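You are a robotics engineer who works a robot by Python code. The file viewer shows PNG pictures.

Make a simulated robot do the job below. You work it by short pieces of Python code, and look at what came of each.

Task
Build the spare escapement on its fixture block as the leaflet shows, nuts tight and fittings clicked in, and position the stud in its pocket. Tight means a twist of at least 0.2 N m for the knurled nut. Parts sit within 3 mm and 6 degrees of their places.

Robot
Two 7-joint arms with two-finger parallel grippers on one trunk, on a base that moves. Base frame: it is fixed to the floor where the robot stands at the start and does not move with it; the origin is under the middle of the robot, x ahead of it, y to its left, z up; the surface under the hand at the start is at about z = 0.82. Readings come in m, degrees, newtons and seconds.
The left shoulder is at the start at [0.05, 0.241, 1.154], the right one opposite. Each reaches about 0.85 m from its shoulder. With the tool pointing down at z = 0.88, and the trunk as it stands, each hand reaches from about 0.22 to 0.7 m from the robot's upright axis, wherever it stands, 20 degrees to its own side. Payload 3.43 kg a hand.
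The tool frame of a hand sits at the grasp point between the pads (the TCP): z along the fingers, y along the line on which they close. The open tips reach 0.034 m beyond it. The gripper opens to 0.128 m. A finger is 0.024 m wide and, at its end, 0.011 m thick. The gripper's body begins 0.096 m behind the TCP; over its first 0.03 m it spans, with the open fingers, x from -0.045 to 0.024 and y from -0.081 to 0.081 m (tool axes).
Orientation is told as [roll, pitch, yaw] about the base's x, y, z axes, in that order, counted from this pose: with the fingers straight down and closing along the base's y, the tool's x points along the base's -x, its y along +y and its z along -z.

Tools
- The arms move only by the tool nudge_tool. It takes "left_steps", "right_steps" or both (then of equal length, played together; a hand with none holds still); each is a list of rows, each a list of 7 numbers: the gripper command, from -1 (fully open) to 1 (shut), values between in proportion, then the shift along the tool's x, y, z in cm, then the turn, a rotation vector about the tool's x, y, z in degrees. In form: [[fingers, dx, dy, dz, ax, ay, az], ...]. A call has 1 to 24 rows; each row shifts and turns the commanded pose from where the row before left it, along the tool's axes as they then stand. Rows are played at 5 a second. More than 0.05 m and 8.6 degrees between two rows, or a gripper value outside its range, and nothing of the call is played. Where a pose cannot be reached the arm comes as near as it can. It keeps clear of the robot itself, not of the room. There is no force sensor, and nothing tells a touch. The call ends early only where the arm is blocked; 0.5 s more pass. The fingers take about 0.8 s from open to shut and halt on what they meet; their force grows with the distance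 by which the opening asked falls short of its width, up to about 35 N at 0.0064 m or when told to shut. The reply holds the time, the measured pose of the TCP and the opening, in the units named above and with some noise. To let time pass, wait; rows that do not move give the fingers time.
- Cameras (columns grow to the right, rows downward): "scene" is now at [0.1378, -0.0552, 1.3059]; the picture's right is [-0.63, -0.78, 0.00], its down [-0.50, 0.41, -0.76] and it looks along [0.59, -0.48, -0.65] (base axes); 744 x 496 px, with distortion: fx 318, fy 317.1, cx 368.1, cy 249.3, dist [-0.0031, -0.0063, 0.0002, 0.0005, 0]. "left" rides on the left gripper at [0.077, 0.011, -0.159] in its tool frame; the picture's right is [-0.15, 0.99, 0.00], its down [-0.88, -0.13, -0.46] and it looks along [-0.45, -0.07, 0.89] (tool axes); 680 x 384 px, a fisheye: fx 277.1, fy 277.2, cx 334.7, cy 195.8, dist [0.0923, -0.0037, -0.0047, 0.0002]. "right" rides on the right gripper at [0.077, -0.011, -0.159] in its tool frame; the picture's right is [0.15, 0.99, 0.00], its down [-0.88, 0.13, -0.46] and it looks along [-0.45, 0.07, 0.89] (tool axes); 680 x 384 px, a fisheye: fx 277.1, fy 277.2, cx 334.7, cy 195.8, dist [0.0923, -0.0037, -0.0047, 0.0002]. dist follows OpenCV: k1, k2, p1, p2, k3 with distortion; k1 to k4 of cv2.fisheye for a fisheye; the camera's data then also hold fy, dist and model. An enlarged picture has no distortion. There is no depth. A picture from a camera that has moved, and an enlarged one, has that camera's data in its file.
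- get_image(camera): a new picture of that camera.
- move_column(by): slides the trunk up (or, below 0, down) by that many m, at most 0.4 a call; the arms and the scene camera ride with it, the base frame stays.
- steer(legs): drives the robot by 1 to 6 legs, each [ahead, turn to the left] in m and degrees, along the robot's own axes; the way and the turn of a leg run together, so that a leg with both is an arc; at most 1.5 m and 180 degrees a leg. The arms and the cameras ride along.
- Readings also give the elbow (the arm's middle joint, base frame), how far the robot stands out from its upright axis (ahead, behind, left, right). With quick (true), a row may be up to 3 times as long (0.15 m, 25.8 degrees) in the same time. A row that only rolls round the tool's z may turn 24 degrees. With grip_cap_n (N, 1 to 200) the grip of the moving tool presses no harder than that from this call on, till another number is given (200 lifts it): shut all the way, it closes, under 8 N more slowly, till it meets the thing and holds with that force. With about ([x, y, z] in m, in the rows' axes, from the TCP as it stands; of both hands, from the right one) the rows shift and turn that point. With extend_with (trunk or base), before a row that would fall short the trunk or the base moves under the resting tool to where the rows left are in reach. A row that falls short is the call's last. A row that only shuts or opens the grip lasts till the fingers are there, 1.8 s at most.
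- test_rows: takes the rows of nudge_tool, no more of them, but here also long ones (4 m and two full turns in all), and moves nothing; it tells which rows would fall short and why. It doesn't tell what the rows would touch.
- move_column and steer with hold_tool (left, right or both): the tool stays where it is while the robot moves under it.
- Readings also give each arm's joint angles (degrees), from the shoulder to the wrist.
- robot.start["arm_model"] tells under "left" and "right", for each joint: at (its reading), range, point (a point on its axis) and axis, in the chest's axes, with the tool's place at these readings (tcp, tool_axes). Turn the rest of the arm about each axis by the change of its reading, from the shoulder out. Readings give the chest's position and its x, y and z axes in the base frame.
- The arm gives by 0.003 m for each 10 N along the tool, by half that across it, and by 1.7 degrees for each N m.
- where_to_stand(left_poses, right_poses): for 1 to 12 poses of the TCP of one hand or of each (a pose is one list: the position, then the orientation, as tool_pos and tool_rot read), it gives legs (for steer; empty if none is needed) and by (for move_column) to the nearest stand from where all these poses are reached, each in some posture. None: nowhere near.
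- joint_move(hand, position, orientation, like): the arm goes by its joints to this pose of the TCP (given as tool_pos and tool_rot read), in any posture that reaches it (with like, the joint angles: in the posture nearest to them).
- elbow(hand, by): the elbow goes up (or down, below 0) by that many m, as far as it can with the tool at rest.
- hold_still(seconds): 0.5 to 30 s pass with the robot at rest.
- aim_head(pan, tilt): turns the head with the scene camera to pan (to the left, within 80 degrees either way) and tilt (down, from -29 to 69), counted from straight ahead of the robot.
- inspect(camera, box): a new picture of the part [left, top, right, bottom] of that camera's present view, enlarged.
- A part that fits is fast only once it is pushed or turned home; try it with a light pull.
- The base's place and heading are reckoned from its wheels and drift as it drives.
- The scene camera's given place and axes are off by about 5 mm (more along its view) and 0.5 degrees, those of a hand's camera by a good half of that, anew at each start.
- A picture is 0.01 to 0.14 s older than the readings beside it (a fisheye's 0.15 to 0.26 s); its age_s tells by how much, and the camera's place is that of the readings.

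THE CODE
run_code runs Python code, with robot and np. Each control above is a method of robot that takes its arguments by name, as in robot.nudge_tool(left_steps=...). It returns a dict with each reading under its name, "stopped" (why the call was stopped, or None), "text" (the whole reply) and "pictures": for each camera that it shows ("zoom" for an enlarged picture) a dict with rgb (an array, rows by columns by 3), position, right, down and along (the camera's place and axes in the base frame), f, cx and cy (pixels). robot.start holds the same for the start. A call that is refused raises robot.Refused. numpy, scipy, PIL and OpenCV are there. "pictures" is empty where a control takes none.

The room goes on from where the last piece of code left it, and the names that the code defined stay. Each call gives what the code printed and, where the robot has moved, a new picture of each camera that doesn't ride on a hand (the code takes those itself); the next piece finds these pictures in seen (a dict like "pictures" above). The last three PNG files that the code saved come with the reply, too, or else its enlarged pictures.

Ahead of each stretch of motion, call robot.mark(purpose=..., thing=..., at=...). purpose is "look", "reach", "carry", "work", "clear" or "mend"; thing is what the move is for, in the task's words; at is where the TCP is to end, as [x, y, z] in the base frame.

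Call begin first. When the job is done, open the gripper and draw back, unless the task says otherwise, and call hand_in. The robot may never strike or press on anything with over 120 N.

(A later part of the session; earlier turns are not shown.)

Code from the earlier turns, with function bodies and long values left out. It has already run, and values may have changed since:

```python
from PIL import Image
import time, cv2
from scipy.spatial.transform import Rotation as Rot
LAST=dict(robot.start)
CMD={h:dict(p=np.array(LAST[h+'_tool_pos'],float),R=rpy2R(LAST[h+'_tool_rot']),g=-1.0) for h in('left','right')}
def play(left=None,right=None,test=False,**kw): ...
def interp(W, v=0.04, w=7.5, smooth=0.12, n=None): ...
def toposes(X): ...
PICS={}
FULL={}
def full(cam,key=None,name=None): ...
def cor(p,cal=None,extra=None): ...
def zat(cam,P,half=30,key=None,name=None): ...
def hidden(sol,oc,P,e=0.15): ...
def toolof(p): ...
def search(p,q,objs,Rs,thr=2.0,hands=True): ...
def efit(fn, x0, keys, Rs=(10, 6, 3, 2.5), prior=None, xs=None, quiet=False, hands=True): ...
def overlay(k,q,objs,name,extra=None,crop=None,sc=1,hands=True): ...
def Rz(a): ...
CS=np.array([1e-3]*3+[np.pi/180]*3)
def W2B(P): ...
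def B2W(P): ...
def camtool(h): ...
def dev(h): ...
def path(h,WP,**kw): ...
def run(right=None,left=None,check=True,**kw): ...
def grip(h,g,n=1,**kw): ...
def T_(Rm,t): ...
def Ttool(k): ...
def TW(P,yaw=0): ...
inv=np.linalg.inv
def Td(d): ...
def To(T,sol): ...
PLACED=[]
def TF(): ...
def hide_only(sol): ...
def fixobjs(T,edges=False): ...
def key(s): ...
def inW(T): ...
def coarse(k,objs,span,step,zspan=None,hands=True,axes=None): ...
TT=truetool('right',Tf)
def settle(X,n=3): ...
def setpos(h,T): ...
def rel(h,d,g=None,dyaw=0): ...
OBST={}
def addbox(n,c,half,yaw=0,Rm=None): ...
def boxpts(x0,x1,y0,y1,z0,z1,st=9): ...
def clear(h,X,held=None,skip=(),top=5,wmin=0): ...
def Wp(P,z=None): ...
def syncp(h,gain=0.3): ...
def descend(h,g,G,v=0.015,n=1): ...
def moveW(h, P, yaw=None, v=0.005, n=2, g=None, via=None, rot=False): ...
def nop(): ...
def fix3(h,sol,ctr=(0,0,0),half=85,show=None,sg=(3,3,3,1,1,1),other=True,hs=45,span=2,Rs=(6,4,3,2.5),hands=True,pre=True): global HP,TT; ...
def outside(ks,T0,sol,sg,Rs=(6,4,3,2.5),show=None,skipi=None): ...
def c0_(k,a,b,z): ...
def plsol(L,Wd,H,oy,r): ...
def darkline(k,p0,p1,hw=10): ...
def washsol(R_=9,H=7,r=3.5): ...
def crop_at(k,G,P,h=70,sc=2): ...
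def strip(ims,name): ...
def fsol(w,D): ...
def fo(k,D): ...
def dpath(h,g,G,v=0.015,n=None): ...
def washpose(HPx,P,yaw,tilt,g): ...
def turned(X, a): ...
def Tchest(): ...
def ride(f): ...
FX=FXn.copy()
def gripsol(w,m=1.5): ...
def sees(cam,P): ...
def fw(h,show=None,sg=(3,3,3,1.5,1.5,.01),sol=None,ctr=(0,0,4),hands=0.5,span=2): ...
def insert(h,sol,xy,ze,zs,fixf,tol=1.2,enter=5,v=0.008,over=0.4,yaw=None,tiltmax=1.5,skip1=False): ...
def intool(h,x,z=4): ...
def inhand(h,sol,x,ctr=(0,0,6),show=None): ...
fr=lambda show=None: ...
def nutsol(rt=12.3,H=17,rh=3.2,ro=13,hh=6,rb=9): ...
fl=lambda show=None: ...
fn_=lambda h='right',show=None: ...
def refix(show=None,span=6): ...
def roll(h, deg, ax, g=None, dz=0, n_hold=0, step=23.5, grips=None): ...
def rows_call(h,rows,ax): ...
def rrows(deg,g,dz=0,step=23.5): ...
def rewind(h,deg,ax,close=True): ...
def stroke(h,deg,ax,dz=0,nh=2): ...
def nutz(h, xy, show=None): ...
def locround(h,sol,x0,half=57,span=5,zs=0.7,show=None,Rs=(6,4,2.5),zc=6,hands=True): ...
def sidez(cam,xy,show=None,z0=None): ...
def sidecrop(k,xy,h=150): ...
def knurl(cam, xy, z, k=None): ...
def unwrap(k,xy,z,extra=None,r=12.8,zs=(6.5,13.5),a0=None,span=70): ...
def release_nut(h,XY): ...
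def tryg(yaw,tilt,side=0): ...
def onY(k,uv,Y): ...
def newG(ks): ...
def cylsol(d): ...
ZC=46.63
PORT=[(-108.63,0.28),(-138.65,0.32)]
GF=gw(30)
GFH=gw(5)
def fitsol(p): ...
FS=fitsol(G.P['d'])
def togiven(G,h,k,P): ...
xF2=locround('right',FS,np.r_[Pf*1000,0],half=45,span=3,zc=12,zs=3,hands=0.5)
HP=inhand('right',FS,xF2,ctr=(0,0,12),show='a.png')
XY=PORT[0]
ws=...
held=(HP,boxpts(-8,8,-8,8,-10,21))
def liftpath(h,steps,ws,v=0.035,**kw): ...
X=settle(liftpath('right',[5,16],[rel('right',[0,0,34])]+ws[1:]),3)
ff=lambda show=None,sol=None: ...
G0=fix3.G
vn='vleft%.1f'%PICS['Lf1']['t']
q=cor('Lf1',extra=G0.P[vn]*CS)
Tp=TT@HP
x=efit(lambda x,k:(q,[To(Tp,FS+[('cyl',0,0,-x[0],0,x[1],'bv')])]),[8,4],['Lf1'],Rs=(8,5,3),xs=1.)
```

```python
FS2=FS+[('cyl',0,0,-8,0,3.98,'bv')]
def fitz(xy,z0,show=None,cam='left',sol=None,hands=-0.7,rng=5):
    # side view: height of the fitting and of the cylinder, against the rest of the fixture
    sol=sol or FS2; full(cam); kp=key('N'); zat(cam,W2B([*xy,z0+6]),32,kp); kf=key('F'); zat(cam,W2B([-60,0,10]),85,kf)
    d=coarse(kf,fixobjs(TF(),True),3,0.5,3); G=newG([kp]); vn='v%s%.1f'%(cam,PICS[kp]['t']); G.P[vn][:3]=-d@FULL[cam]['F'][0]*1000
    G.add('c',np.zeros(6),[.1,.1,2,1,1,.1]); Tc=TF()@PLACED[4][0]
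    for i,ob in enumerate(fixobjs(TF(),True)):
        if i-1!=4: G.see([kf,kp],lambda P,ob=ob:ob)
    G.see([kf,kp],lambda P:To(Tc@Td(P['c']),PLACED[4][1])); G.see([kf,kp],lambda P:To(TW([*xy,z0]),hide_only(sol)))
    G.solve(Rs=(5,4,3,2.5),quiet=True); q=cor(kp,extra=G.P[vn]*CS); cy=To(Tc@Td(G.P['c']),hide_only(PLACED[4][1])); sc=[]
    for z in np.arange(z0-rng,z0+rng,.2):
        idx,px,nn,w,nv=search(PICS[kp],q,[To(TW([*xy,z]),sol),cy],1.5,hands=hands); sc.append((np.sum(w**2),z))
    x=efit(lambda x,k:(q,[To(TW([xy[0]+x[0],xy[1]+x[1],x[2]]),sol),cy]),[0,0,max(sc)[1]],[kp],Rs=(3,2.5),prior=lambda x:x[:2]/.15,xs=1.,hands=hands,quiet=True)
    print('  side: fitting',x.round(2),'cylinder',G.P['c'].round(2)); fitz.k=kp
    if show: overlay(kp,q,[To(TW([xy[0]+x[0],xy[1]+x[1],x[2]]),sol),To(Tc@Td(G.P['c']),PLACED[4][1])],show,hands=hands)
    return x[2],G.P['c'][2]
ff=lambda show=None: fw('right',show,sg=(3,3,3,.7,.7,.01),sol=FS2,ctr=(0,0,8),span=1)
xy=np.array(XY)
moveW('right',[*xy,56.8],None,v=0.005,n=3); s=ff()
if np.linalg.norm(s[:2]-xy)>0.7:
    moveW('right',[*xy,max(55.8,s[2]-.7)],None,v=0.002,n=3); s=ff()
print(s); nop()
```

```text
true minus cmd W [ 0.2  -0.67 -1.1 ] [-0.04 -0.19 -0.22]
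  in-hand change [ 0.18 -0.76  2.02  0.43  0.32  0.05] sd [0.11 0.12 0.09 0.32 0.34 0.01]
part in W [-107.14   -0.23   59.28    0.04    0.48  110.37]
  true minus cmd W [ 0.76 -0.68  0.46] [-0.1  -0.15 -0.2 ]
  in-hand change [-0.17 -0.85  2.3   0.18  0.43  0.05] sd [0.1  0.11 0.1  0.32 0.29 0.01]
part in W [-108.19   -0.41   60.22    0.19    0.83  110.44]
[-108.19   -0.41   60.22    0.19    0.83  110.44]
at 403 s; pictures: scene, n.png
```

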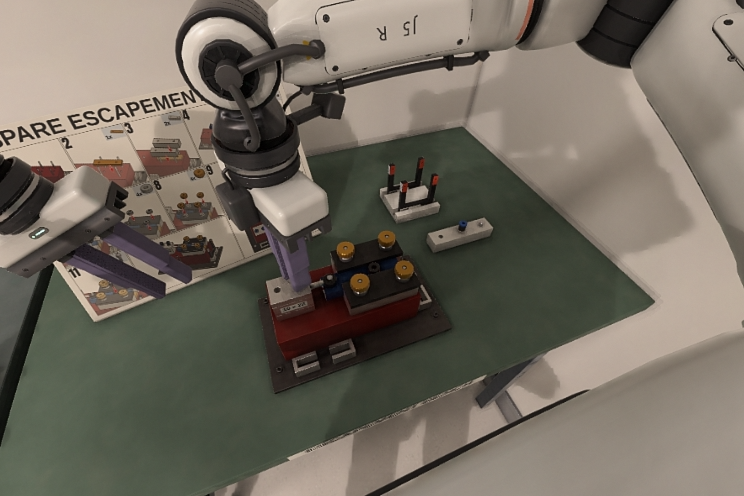

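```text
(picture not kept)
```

```python
G=fix3.G; ks=fix3.ks
strip([overlay(ks[0],*G.fn(G.x(),ks[0]),None),overlay(ks[4],*G.fn(G.x(),ks[4]),None)],'a.png')
fitz(XY,57,'b.png'); print(HP[:3,3]*1000)
```

```text
side: fitting [-0.01 -0.08 54.87] cylinder [-0.01 -0.01  0.1   0.08 -0.18  0.02]
[ 1.4155  0.5025 32.0965]
at 403 s; pictures: a.png, b.png
```

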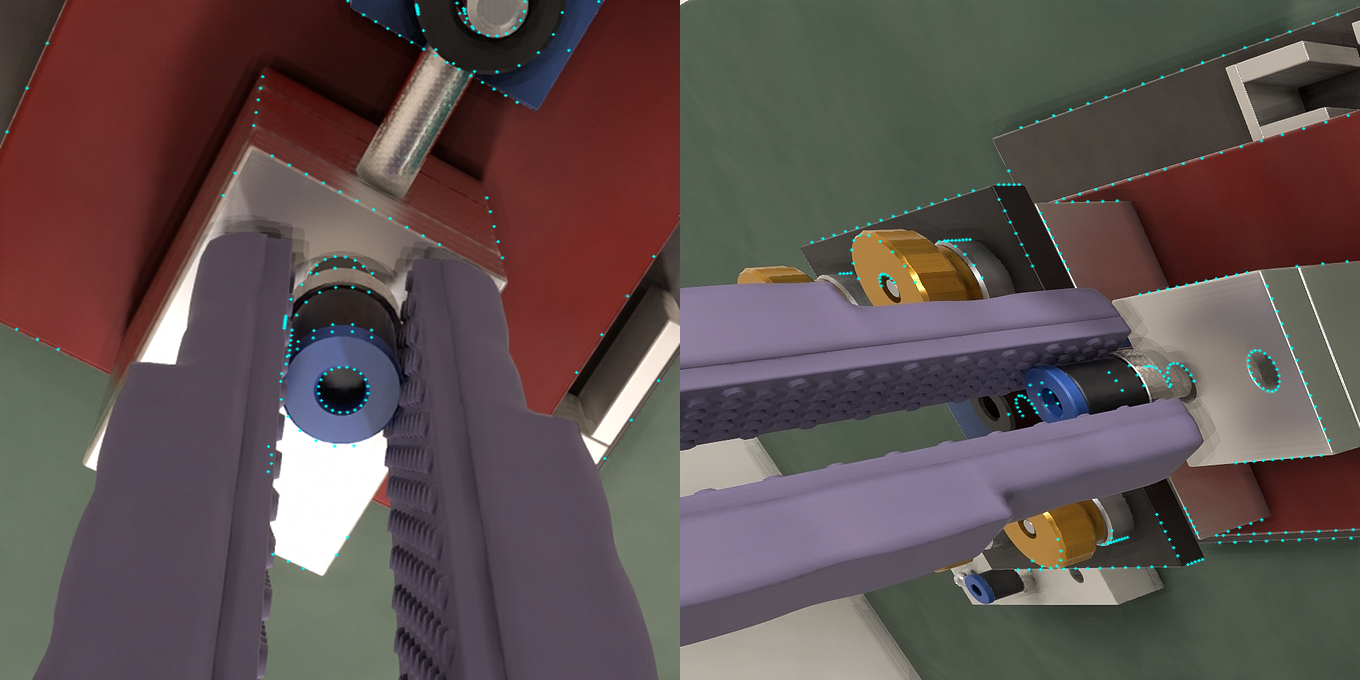

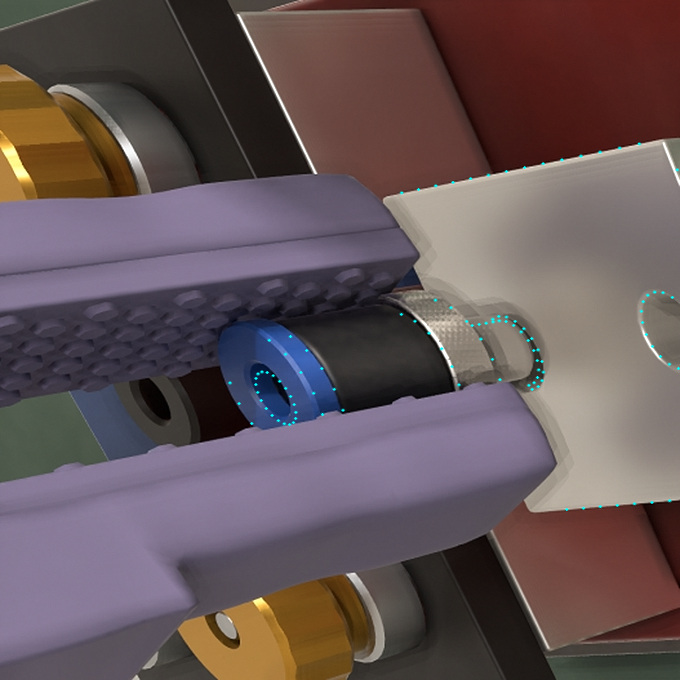

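```python
MARG=[1.5,3.0]
def visible(p,q,objs,P,hands=True):
    vis=np.ones(len(P),bool)
    for Rm,t,sol in objs: vis&=~hidden(sol,Rm.T@(q['position']-t)*1000,(P-t)@Rm*1000)
    if hands:
        m,mo=MARG if hands is True else (hands,hands+1.5); HS=[]
        if 'tool' in p: HS.append((*toolof(p),p['w'],m))
        HS+=[(t,Rm,w,mo) for h,(t,Rm,w) in p.get('hands',{}).items() if h!=p['cam']]
        for t,Rm,w,m_ in HS: vis&=~hidden(gripsol(w,m_),Rm.T@(q['position']-t)*1000,(P-t)@Rm*1000)
    return vis&((P-q['position'])@q['along']>0.02)
MARG[:]=[0.4,0.8]
HP=T_(HP[:3,:3],np.array([-0.4,0.36,36.8])/1000); HP[:3,:3]=np.array([[0,1,0],[1,0,0],[0,0,-1.]])
def ff(show=None,sg=(.5,.5,.5,.5,.5,.01)):
    s=fix3('right',FS2,ctr=(0,0,8),half=45,hs=30,show=None,sg=sg,hands=0.4,other=True,pre=False,Rs=(5,4,3,2.5))
    if show:
        G=fix3.G; ks=fix3.ks; strip([overlay(ks[0],*G.fn(G.x(),ks[0]),None),overlay(ks[4],*G.fn(G.x(),ks[4]),None,crop=(200,200,540,540),sc=2)],show)
    return s
s=ff('a.png'); print(HP[:3,3]*1000)
```

```text
in-hand change [-0.04  0.11  0.28  0.22 -0.08  0.07] sd [0.07 0.08 0.06 0.21 0.19 0.01]
part in W [-109.87   -0.75   55.87    0.35   -0.16  -69.82]
[-0.2947  0.3174 36.5207]
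at 403 s; pictures: a.png
```

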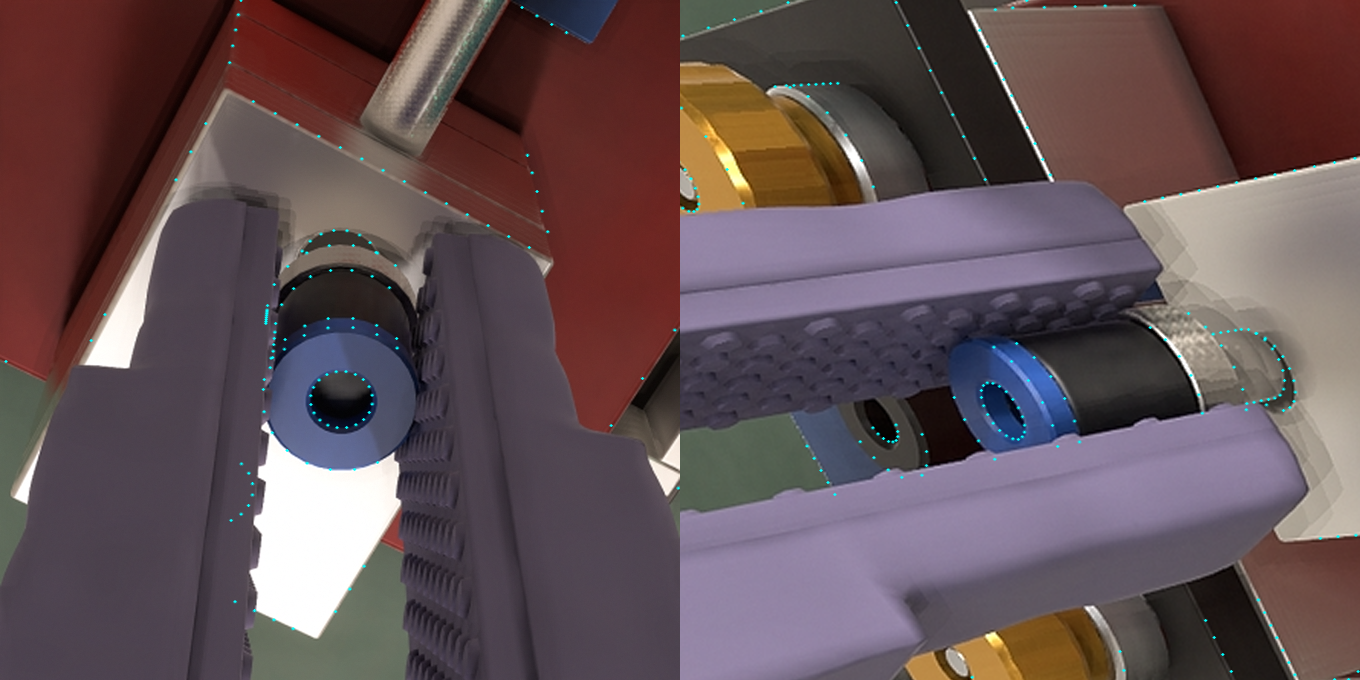

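```python
moveW('right',[*xy,55.5],None,v=0.002,n=3); s=ff()
if np.linalg.norm(s[:2]-xy)<0.9:
    t_=xy+0.3*(s[:2]-xy)
    moveW('right',[*t_,50.5],None,v=0.0025,n=3); s=ff('a.png'); fitz(XY,s[2])
else: nop()
```

```text
true minus cmd W [-0.44 -0.8  -0.58] [-0.03 -0.15 -0.21]
  in-hand change [ 0.    0.02 -0.    0.06 -0.02  0.11] sd [0.06 0.07 0.06 0.2  0.18 0.01]
part in W [-108.61    0.81   55.87    0.39   -0.25  -69.69]
  true minus cmd W [0.   0.58 0.37] [-0.11 -0.16 -0.19]
  in-hand change [ 0.1   0.02 -0.02  0.08 -0.27  0.1 ] sd [0.09 0.09 0.07 0.23 0.23 0.01]
part in W [-108.74    0.53   50.75    0.49   -0.46  -69.59]
  side: fitting [ 0.04  0.19 50.46] cylinder [-0.01 -0.02 -0.01  0.03 -0.07  0.02]
at 405 s; pictures: scene, a.png
```

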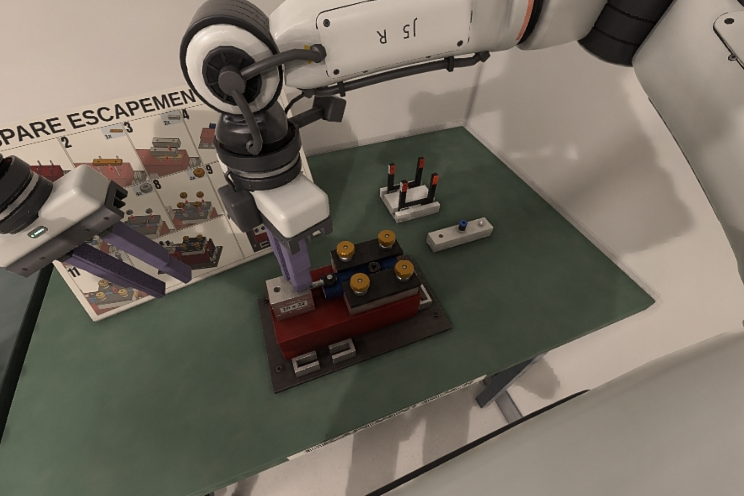

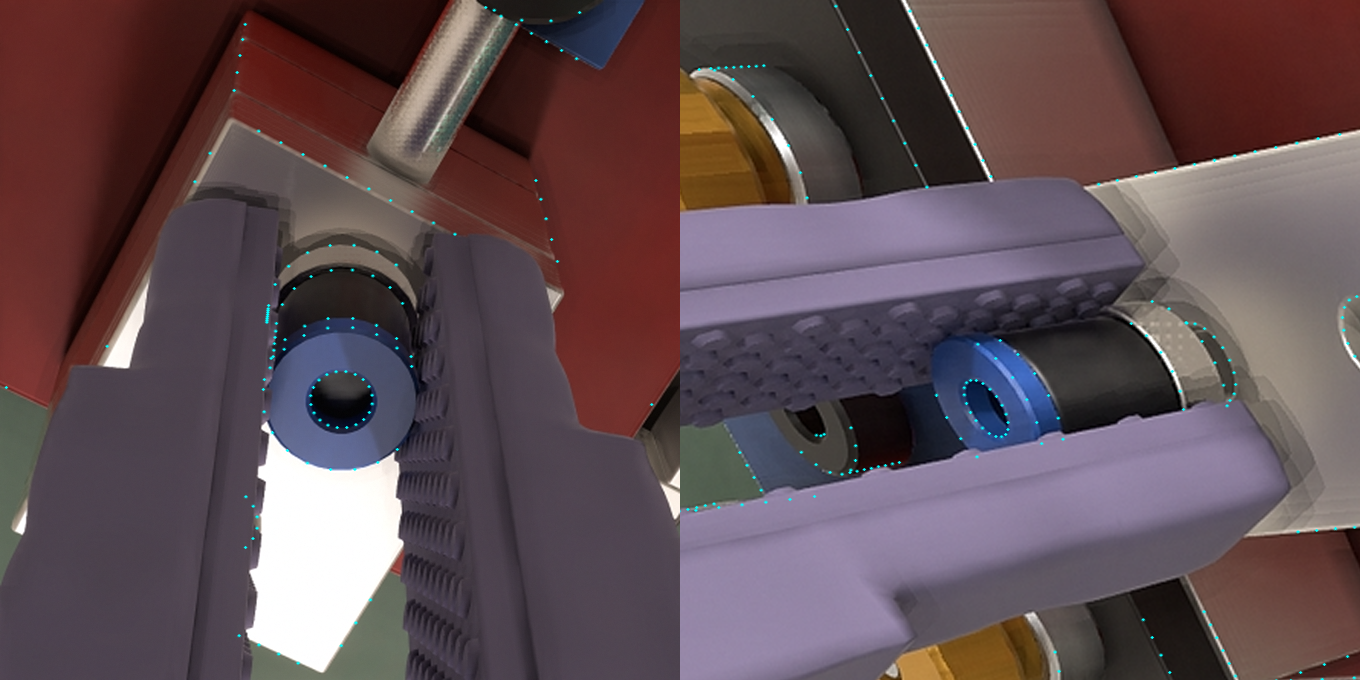

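```python
def pushz(dz,v=0.003,n=3,h='right',dxy=(0,0)):
    run(**{h:settle(path(h,[rel(h,[*dxy,dz])],v=v,smooth=0.05),n)},check=False)
def force(h='right'):
    d=(TT[:3,3]-CMD[h]['p'])@Rz(FX[3])*1000; print('  true-cmd',d.round(2),'push %.1f N'%(d[2]*3.33),'w %.1f'%(LAST[h+'_grip_width']*1000)); return d[2]*3.33
robot.mark(purpose='work',thing='push-in fitting',at=washpose(HP,[*XY,ZC],90,0,GFH)[:3].tolist())
setpos('right',TT); pushz(ZC-3.5-s[2]); s=ff('a.png',sg=(.5,.5,1,.5,.5,.01)); force(); fitz(XY,s[2])
```

```text
true minus cmd W [-0.18  0.13  0.27] [-0.04 -0.16 -0.19]
  in-hand change [ 0.05  0.78  1.96 -0.45 -0.37  0.08] sd [0.09 0.11 0.09 0.28 0.24 0.01]
part in W [-107.72    0.36   48.76    0.04   -0.69  -69.51]
  true-cmd [ 0.33 -0.48  3.67] push 12.2 N w 14.1
  side: fitting [ 0.02 -0.06 46.54] cylinder [-0.01 -0.02 -0.05  0.08 -0.06  0.04]
at 407 s; pictures: scene, a.png
```

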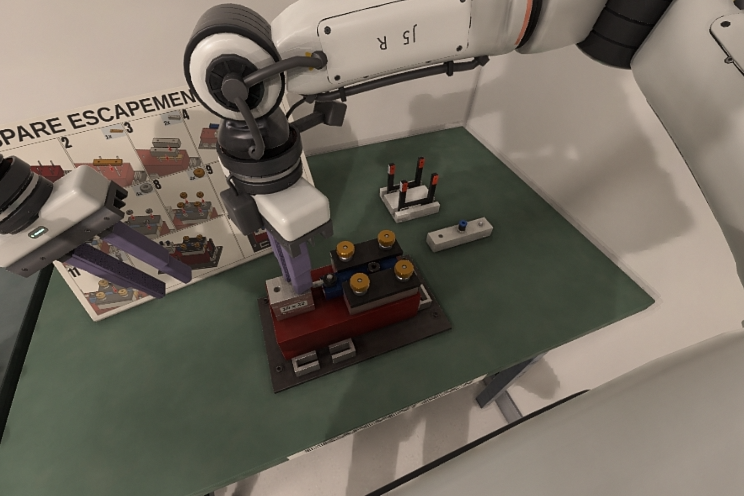

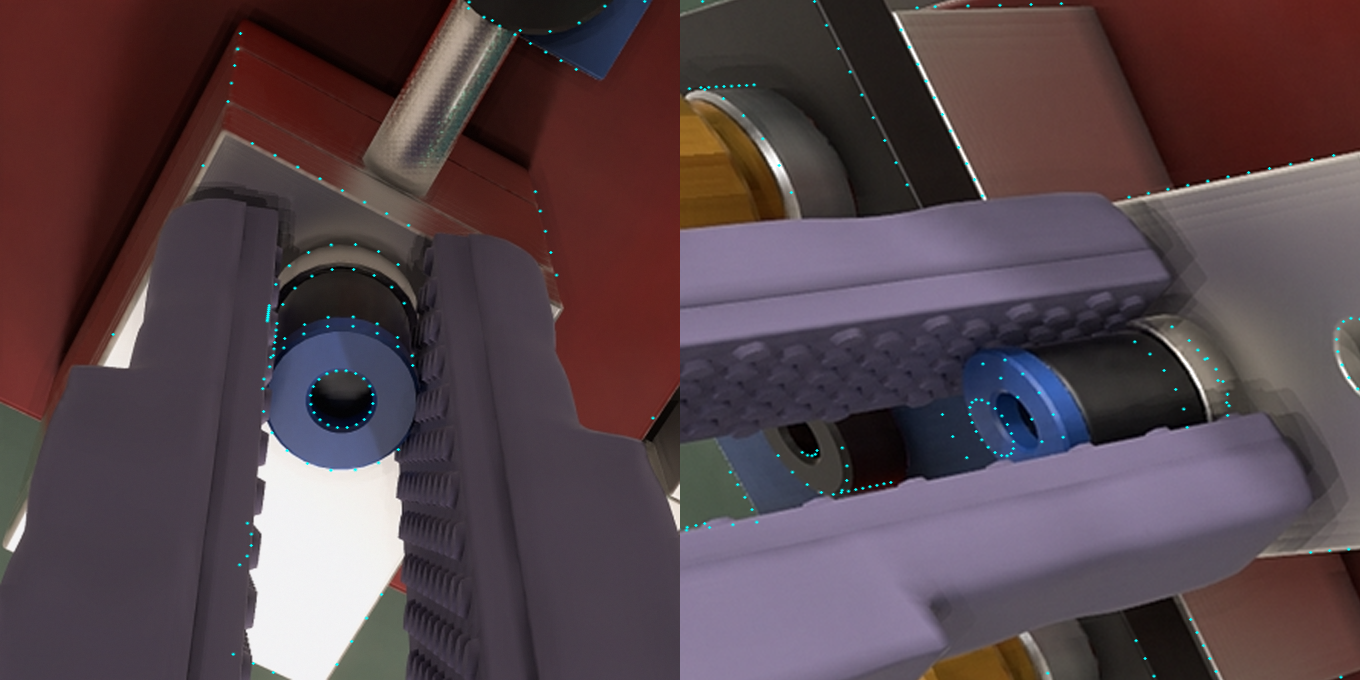

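```python
HPF=T_(np.array([[0,1,0],[1,0,0],[0,0,-1.]]),np.array([-0.3,0.32,36.5])/1000); HP=HPF.copy()
def ff(show=None,sg=(.15,.15,.1,.3,.3,.01)):
    global HP
    HP=HPF.copy()
    s=fix3('right',FS2,ctr=(0,0,8),half=45,hs=30,show=None,sg=sg,hands=0.4,other=True,pre=False,Rs=(5,4,3,2.5))
    if show:
        G=fix3.G; ks=fix3.ks; strip([overlay(ks[0],*G.fn(G.x(),ks[0]),None),overlay(ks[4],*G.fn(G.x(),ks[4]),None,crop=(200,200,540,540),sc=2)],show)
    return s
pushz(-4.5,v=0.003,n=2); s=ff(); F=force(); fitz(XY,ZC); k1=fitz.k
pushz(F/3.33+2.0,v=0.004,n=3); s=ff(); force(); fitz(XY,ZC+1,rng=4); k2=fitz.k
strip([PICS[k1]['rgb'],PICS[k2]['rgb']],'a.png')
```

```text
in-hand change [-0.    0.1   0.21 -0.   -0.12  0.08] sd [0.07 0.08 0.08 0.19 0.19 0.01]
part in W [-108.42    0.24   46.97    0.13   -0.02  -69.79]
  true-cmd [ 0.35 -0.52  8.08] push 26.9 N w 14.1
  side: fitting [ 0.03 -0.09 46.55] cylinder [-0.01 -0.02 -0.07  0.11 -0.05  0.04]
  in-hand change [ 0.04  0.19  0.45 -0.05 -0.32  0.11] sd [0.07 0.08 0.08 0.2  0.19 0.01]
part in W [-108.32    0.38   48.51    0.14   -0.5   -69.78]
  true-cmd [ 0.25 -0.21 -0.7 ] push -2.3 N w 14.1
  side: fitting [ 0.02  0.08 47.96] cylinder [-0.01 -0.02  1.38 -0.03 -0.21  0.05]
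at 409 s; pictures: scene, a.png
```

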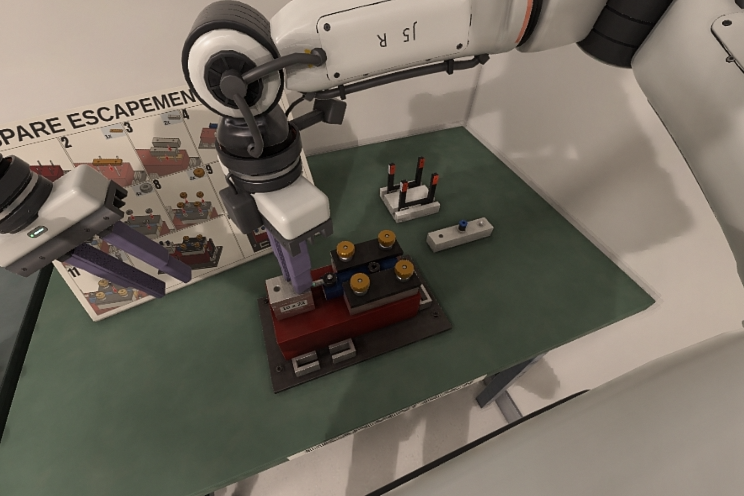

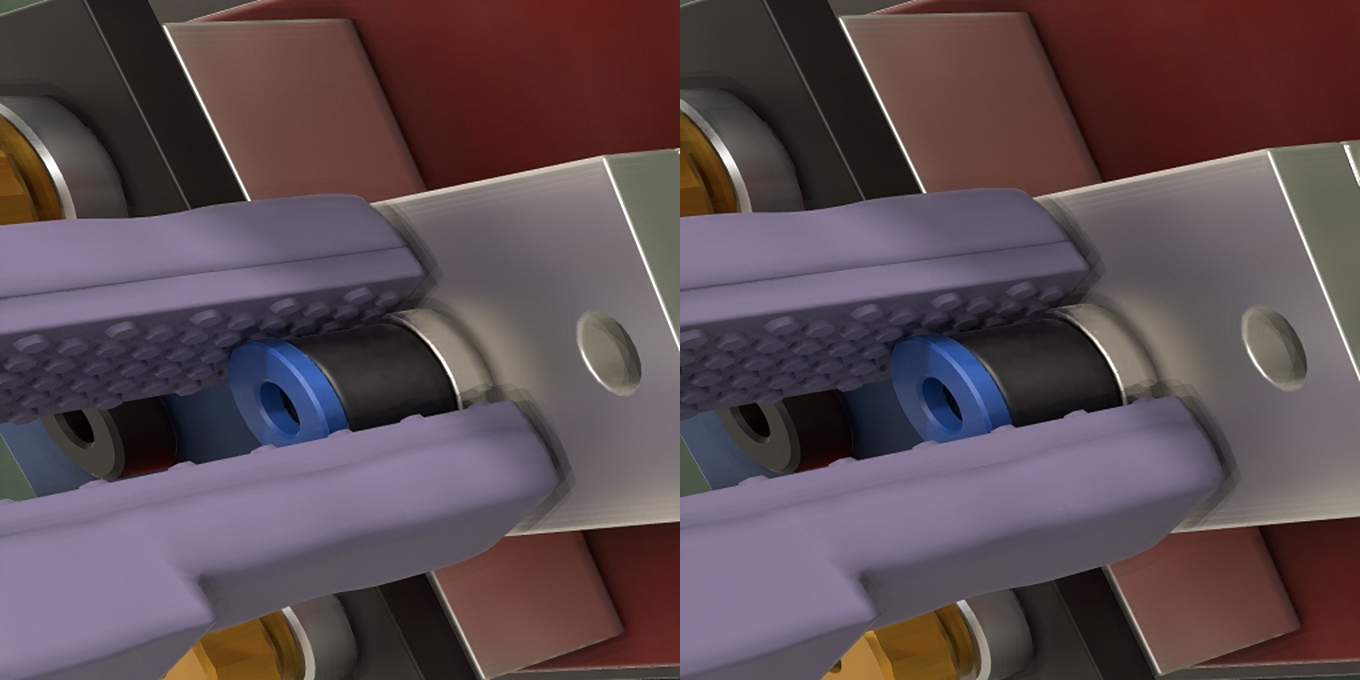

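```python
robot.mark(purpose='work',thing='push-in fitting',at=rel('right',[0,0,-3])[:3].tolist())
pushz(-3.0,v=0.003,n=2); fitz(XY,ZC,rng=3)
PLACED.append((inv(TF())@TW([*XY,ZC]),FS)); addbox('fitA',[*XY,ZC+10.5],[8,8,10.5])
robot.mark(purpose='clear',thing='push-in fitting',at=rel('right',[0,0,35])[:3].tolist())
grip('right',GF,n=1); print('w',LAST['right_grip_width'])
pre=np.r_[W2B([217.7,81.1,-45.8+21+12+34]),90,0,0,GF]
X=settle(liftpath('right',[10],[rel('right',[0,0,36]),np.r_[W2B([60,42,118]),90,0,0,GF],np.r_[W2B([185,73,75]),90,0,0,GF],pre]),3)
clear('right',X[1:],top=6)
robot.mark(purpose='reach',thing='push-in fitting',at=W2B([217.7,81.1,-45.8+2.8+34]).tolist())
run(right=X); dev('right')
xF=locround('right',FS,np.r_[W2B([216.5,80,-45.8])*1000,0],half=57,span=5,zc=12,show='a.png'); print(B2W(xF[:3]/1000))
fitz(XY,ZC,rng=3)
```

```text
side: fitting [ 0.02  0.04 46.86] cylinder [-0.01 -0.03  0.23  0.04 -0.03  0.06]
w 0.0303
  clearance: cylP 2@0, fitA 4@0, eyeP 11@0, fit1 13@13, pinP 23@0, nBR 24@6  rows 16
right dev W mm [-1.28  1.54 -1.21] deg [-0.01 -0.09 -0.06] | reading-cam [-0.47 -2.48  0.4 ] w 30.3 q [103, 61, -109, 94, -84, 82, 103] elbow W [ 365. -175.  297.] chest 1.157 t 414.1
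  found [ 498.99 -743.31  842.8     0.  ] off [ 2.73 -0.15 -0.21  0.  ] good 0.68 of 95
[215.6924  82.6171 -46.0129]
  side: fitting [-0.01  0.01 46.61] cylinder [ 0.01 -0.05  0.05  0.02 -0.08  0.02]
at 414 s; pictures: scene, a.png
```

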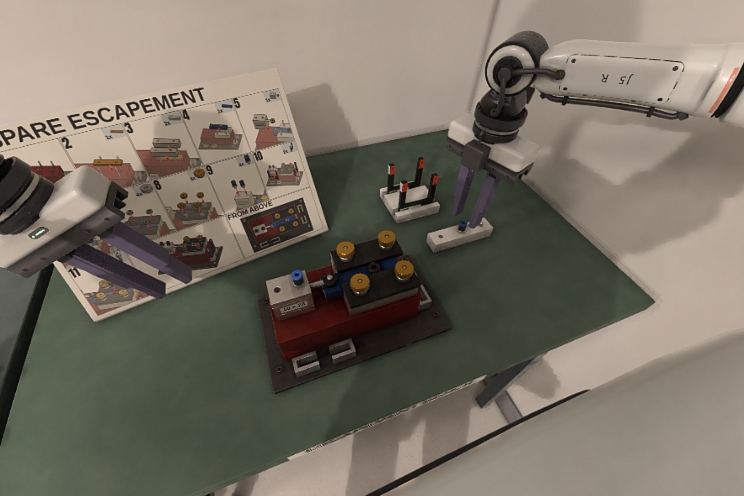

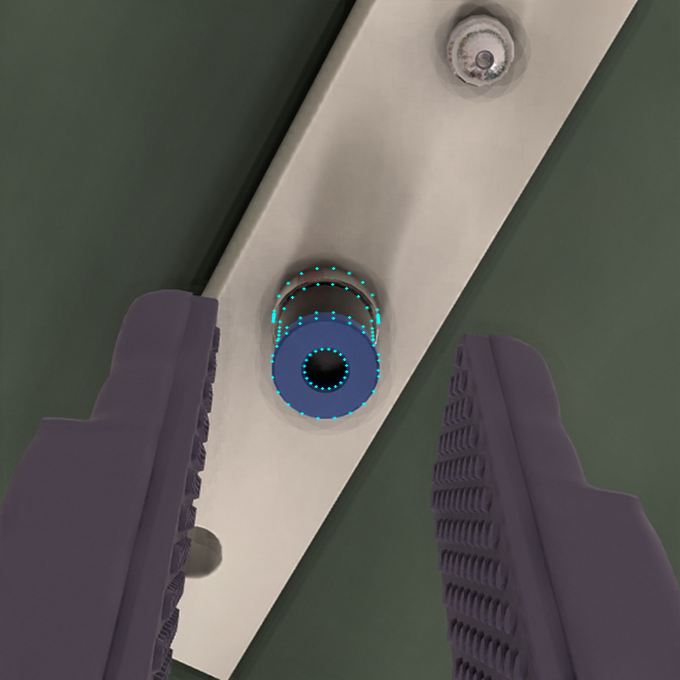

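```python
zat('right',W2B([165,210,-15]),95,'RforkC'); zat('right',W2B([262,81,-42]),32,'Rr2b'); zat('right',W2B([218,81,-46]),90,'Rrackb')
g=np.r_[xF[:3]/1000+[0,0,0.0028+0.034],90,0,0]
descend('right',g,GF,v=0.012,n=3); dev('right')
xF2=locround('right',FS,xF,half=45,span=3,zc=12,zs=2,hands=0.5)
p_,R_=camtool('right'); v_=R_.T@(xF2[:3]/1000-p_)*1000; print('fitting base in tool',v_)
if abs(v_[1])<1.0 and abs(v_[0])<3 and 35.5<v_[2]<39:
    grip('right',GFH,n=2); print('w',LAST['right_grip_width'])
    HP=inhand('right',FS,xF2,ctr=(0,0,12),show='a.png')
```

```text
right dev W mm [ 0.43 -0.88  0.3 ] deg [-0.01 -0.07 -0.09] | reading-cam [ 0.69  0.13 -0.4 ] w 30.3 q [99, 61, -110, 94, -86, 78, 103] elbow W [ 361. -174.  288.] chest 1.157 t 415.6
  found [ 497.62 -742.55  842.81    0.  ] off [-1.38  0.76  0.01  0.  ] good 0.77 of 96
fitting base in tool [-0.9074  0.374  37.0897]
w 0.0143
  P528: 72/79 edges, median |e| 0.39 px, inl 0.78
  part moved in hand by [-0.18 -0.18 -0.04  0.01  0.41 -0.  ]
  in hand [-0.8   0.18 37.04]
at 417 s; pictures: scene, a.png
```

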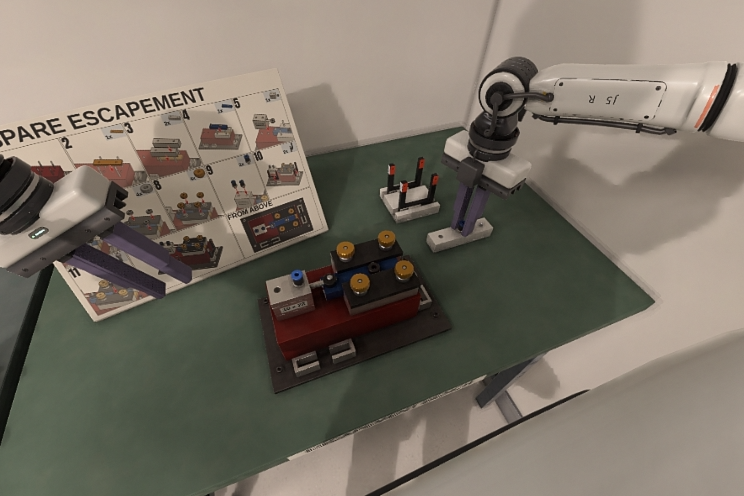

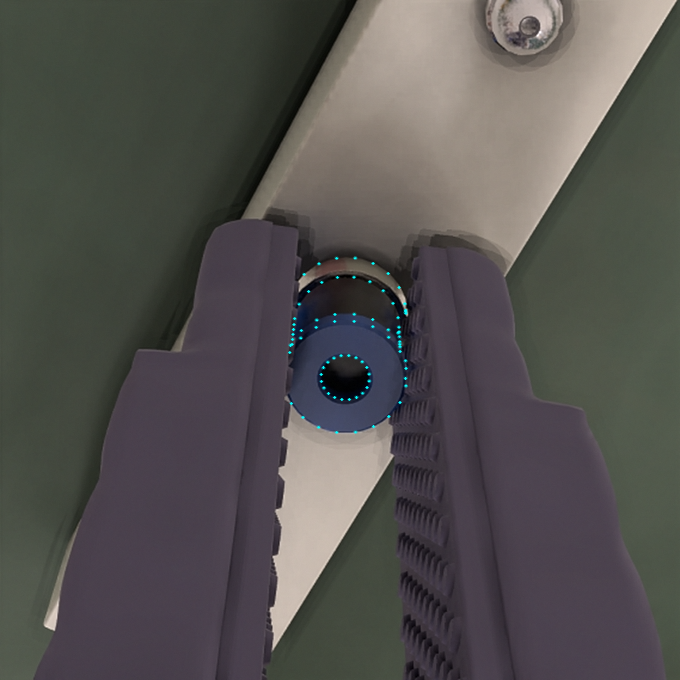

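```python
del OBST['fit1']; syncp('right',0); XY=PORT[1]; xy=np.array(XY)
HPF=T_(np.array([[0,1,0],[1,0,0],[0,0,-1.]]),np.array([-0.6,0.16,36.55])/1000); HP=HPF.copy()
ws=[rel('right',[0,0,34]), washpose(HP,[165,68,62],90,0,GFH), washpose(HP,[80,46,92],90,0,GFH), washpose(HP,[-128,2,95],90,0,GFH), washpose(HP,[*XY,80],90,0,GFH), washpose(HP,[*XY,62],90,0,GFH)]
X=settle(liftpath('right',[5,16],ws),3)
clear('right',X[2:],held=(HP,boxpts(-8,8,-8,8,-8,21)),skip=['rack'],top=8,wmin=15)
print(np.round([B2W(x[:3]) for x in X[-8:-2]],1))
robot.mark(purpose='carry',thing='push-in fitting',at=washpose(HP,[*XY,ZC],90,0,GFH)[:3].tolist())
run(right=X); dev('right'); s=ff('a.png',sg=(.3,.3,.2,.4,.4,.01))
```

```text
clearance: fitA 5@15, cylP 7@15, table 16@0, studR 25@0, nBR 26@8, nBL 27@10, stud11 29@8, stud-11 29@10  rows 18
[[ -55.1   17.7  130.5]
 [ -86.7   11.   131. ]
 [-118.4    4.3  130. ]
 [-136.5    0.9  111.5]
 [-138.1    0.7   98.5]
 [-138.1    0.7   98.5]]
right dev W mm [-0.17  0.52  2.32] deg [-0.04 -0.13 -0.16] | reading-cam [ 0.19 -0.12 -0.18] w 14.3 q [110, 14, -100, 98, -71, 83, 152] elbow W [153. -58. 373.] chest 1.157 t 420.7
  in-hand change [ 0.15  0.61  2.05 -0.5  -0.05  0.04] sd [0.06 0.08 0.08 0.23 0.21 0.01]
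part in W [-136.87   -0.1    65.63   -0.42   -0.14  -69.84]
at 421 s; pictures: scene, a.png
```

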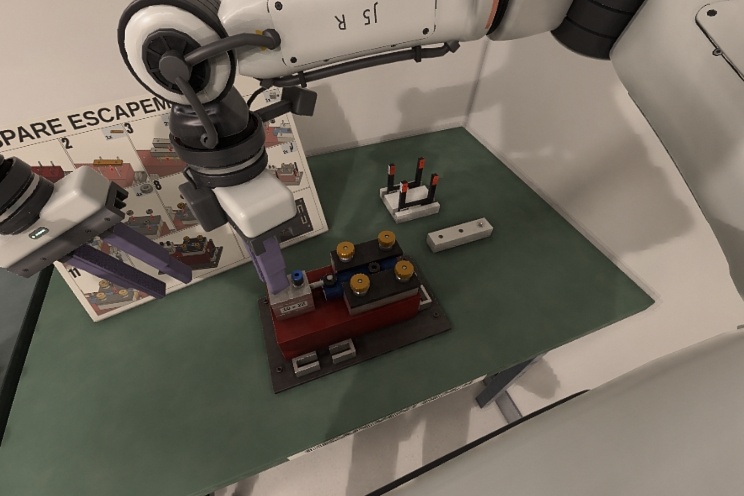

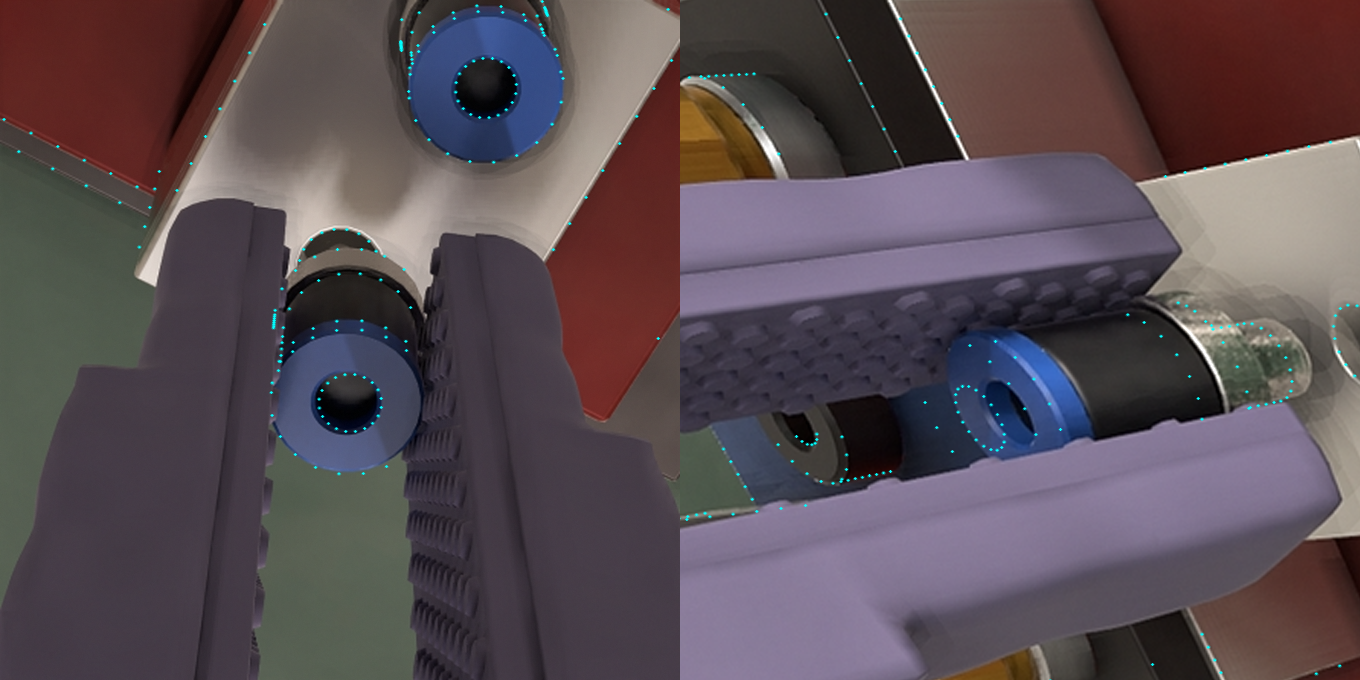

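```python
def toolT(p,e):
    e_=e*CS; Rc,o=p['F']; Tt=Ttool(p); dR=Rc@Rot.from_rotvec(e_[3:]).as_matrix()@Rc.T
    return T_(dR@Tt[:3,:3],o+Rc@e_[:3]+dR@(Tt[:3,3]-o))
def fixr(h,sol,ctr=(0,0,0),half=45,hs=30,ho=45,sg=(.3,.3,.3,.3,.3,.01),other=True,show=None,ref=(-40,0,0),extra=(),keep=False):
    global HP,TT
    o_='left' if h=='right' else 'right'; ph=full(h); Tt=Ttool(ph); c=((Tt@HP)@np.r_[np.array(ctr)/1000,1])[:3]
    fo=fixobjs(TF(),True)+list(extra); oc=[To(Tt@HP,hide_only(sol))]
    ks=[key('P'),key('F'),key('S'),key('S')]; zat(h,c,half,ks[0]); zat(h,W2B(ref),135,ks[1]); full('scene'); zat('scene',c,hs,ks[2]); zat('scene',W2B([-40,0,0]),75,ks[3])
    if other: ks+=[key('L'),key('L')]; full(o_); zat(o_,c,ho,ks[4]); zat(o_,W2B([-40,0,0]),85,ks[5])
    G=newG(ks); vh='v%s%.1f'%(h,ph['t']); G.P[vh][:3]=-coarse(ks[1],fo+oc,3,0.5,4)@ph['F'][0]*1000
    if other: G.P['v%s%.1f'%(o_,ph['t'])][:3]=-coarse(ks[5],fo+oc,3,0.5,3)@FULL[o_]['F'][0]*1000
    G.add('p',np.zeros(6),np.array(sg)); H0=HP.copy(); st=[hide_only(sol)]
    G.see(ks,lambda P:To(toolT(ph,P[vh])@H0@Td(P['p']),st[0]))
    for ob in fo: G.see(ks,lambda P,ob=ob:ob)
    G.solve(Rs=(6,4,3),quiet=True); st[0]=sol; G.solve(Rs=(6,4,3,2.5),quiet=True)
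    TT=toolT(ph,G.P[vh]); Hn=H0@Td(G.P['p']); s=inW(TT@Hn); fixr.G=G; fixr.ks=ks; fixr.H=Hn
    HP=H0 if keep else Hn
    print('  in-hand',G.P['p'].round(2),'view sd',G.sd[vh][:3].round(2),'| part in W',s)
    if show:
        ims=[overlay(k,*G.fn(G.x(),k),None) for k in [ks[0],ks[2]]+([ks[4]] if other else [])]
        ims=[cv2.resize(i,None,fx=560/i.shape[0],fy=560/i.shape[0],interpolation=cv2.INTER_AREA) for i in ims]; ims[1]=ims[1][:,135:695]
        Image.fromarray(np.hstack(ims)).save(show)
    return s
HP=HPF.copy()
ff=lambda show=None,sg=(.3,.3,.2,.4,.4,.01): fixr('right',FS2,ctr=(0,0,8),ho=32,sg=sg,show=show,ref=(-90,0,0))
s=ff('a.png'); print(HP[:3,3]*1000)
```

```text
in-hand [ 0.08  0.   -0.05  0.08 -0.61 -0.  ] view sd [0.17 0.15 0.11] | part in W [-137.46   -0.25   63.47    0.14   -0.71  -69.89]
[-0.5964  0.2427 36.596 ]
at 421 s; pictures: a.png
```

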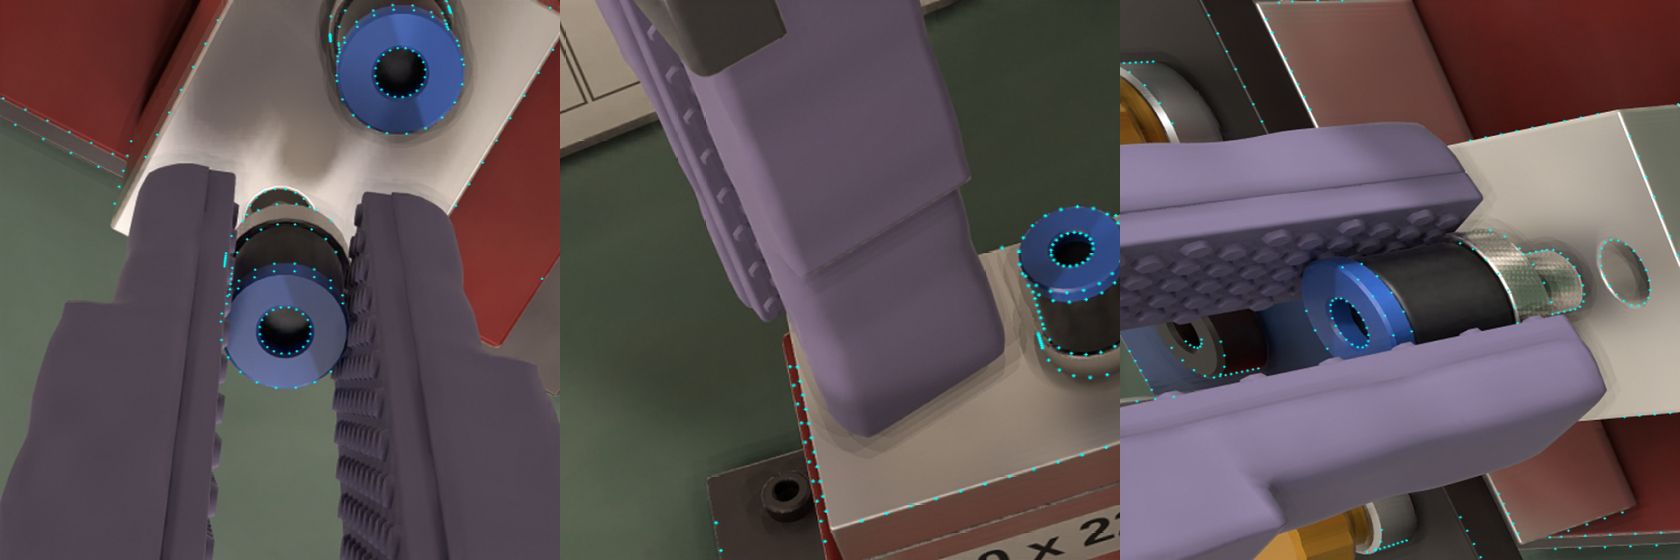

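```python
moveW('right',[*xy,56.0],None,v=0.004,n=3); s=ff()
if np.linalg.norm(s[:2]-xy)>1.0:
    moveW('right',[*xy,max(55.4,s[2]-.5)],None,v=0.002,n=3); s=ff()
assert np.linalg.norm(s[:2]-xy)<=1.0
t_=xy+0.3*(s[:2]-xy)
moveW('right',[*t_,50.5],None,v=0.0025,n=3,via=[[*t_,min(s[2],55.2)]]); s=ff('a.png')
```

```text
true minus cmd W [ 1.1  -0.45  1.51] [-0.07 -0.09 -0.21]
  in-hand [ 0.01  0.11  0.03  0.25 -0.07  0.  ] view sd [0.16 0.15 0.11] | part in W [-138.26    0.17   55.87    0.42   -0.81  -69.85]
  true minus cmd W [ 0.25 -0.16 -0.17] [-0.09 -0.13 -0.17]
  in-hand [ 0.12  0.04  0.03  0.08 -0.28  0.  ] view sd [0.16 0.15 0.12] | part in W [-138.91    0.02   50.35    0.44   -1.06  -69.89]
at 423 s; pictures: scene, a.png
```

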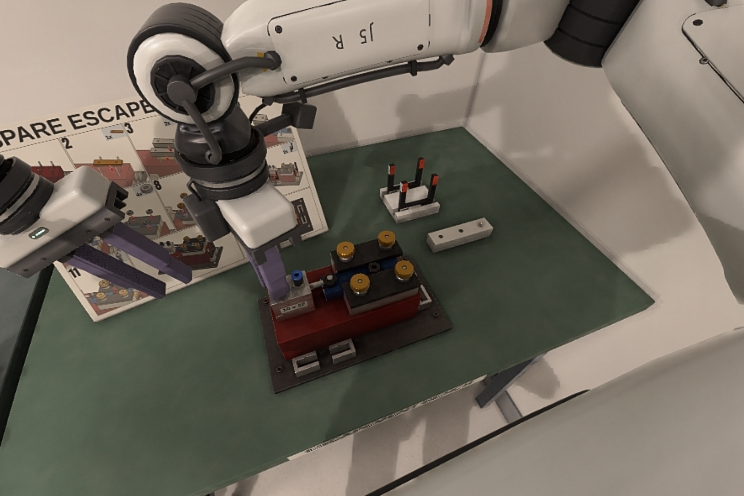

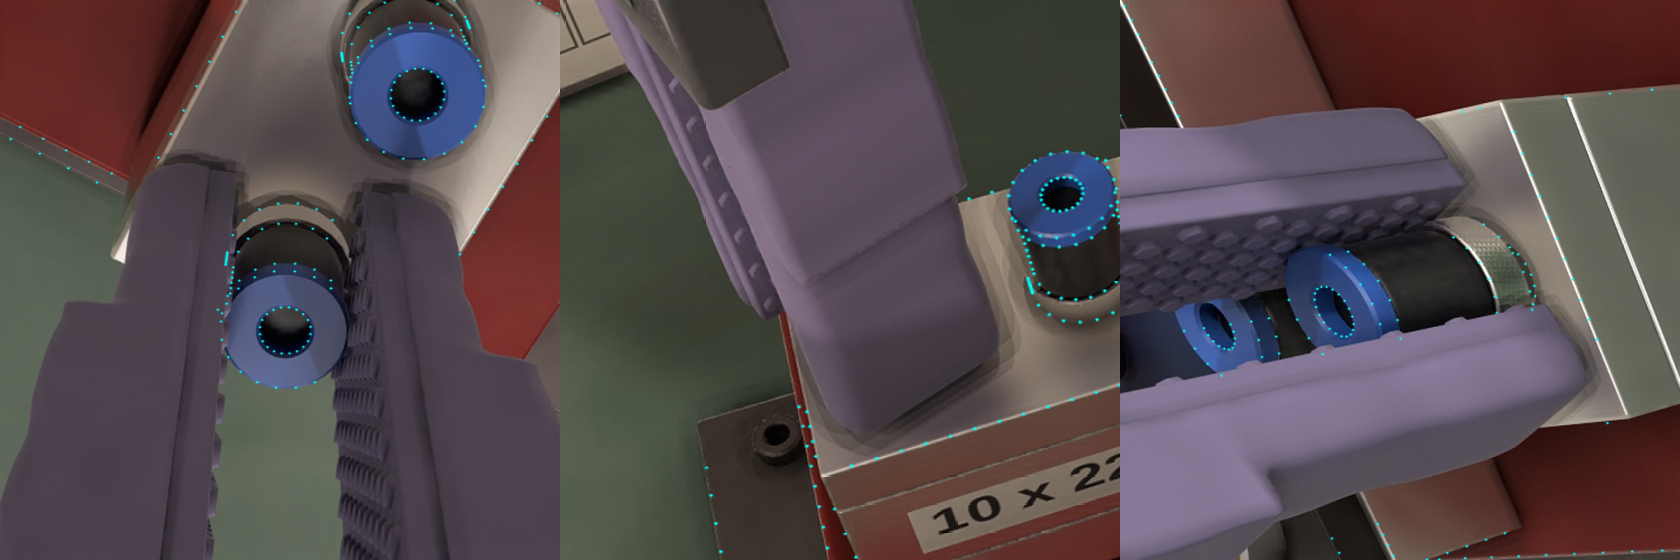

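```python
robot.mark(purpose='work',thing='push-in fitting',at=washpose(HP,[*XY,ZC],90,0,GFH)[:3].tolist())
HP[:3,:3]=HPF[:3,:3]
setpos('right',TT); pushz(ZC-8.0-s[2],v=0.003,n=2,dxy=(0.15,0.2)); s=ff(sg=(.2,.2,.3,.2,.2,.01)); F=force(); z1,_=fitz(XY,ZC,rng=3); k1=fitz.k
assert z1<47.1
pushz(F/3.33+2.0,v=0.004,n=3); s=ff(sg=(.2,.2,.3,.2,.2,.01)); force(); fitz(XY,ZC+1,rng=3); k2=fitz.k
strip([PICS[k1]['rgb'],PICS[k2]['rgb']],'a.png')
```

```text
true minus cmd W [-0.41 -0.16 -0.18] [-0.08 -0.05 -0.21]
  in-hand [-0.1  -0.12  0.1   0.07 -0.13  0.  ] view sd [0.16 0.15 0.13] | part in W [-138.68    0.04   46.46    0.08    0.04  -69.89]
  true-cmd [ 0.3  -0.39  7.73] push 25.7 N w 14.3
  side: fitting [ 0.   -0.24 46.51] cylinder [-0.   -0.05  0.57  0.34 -0.17  0.03]
  in-hand [ 0.1  -0.11 -0.19 -0.04 -0.19  0.  ] view sd [0.18 0.18 0.15] | part in W [-138.66   -0.12   46.56    0.01   -0.52  -69.92]
  true-cmd [ 0.32 -0.2  -1.71] push -5.7 N w 14.3
  side: fitting [ 0.01 -0.28 46.52] cylinder [-0.01 -0.03  0.65  0.59 -0.68  0.02]
at 426 s; pictures: scene, a.png
```

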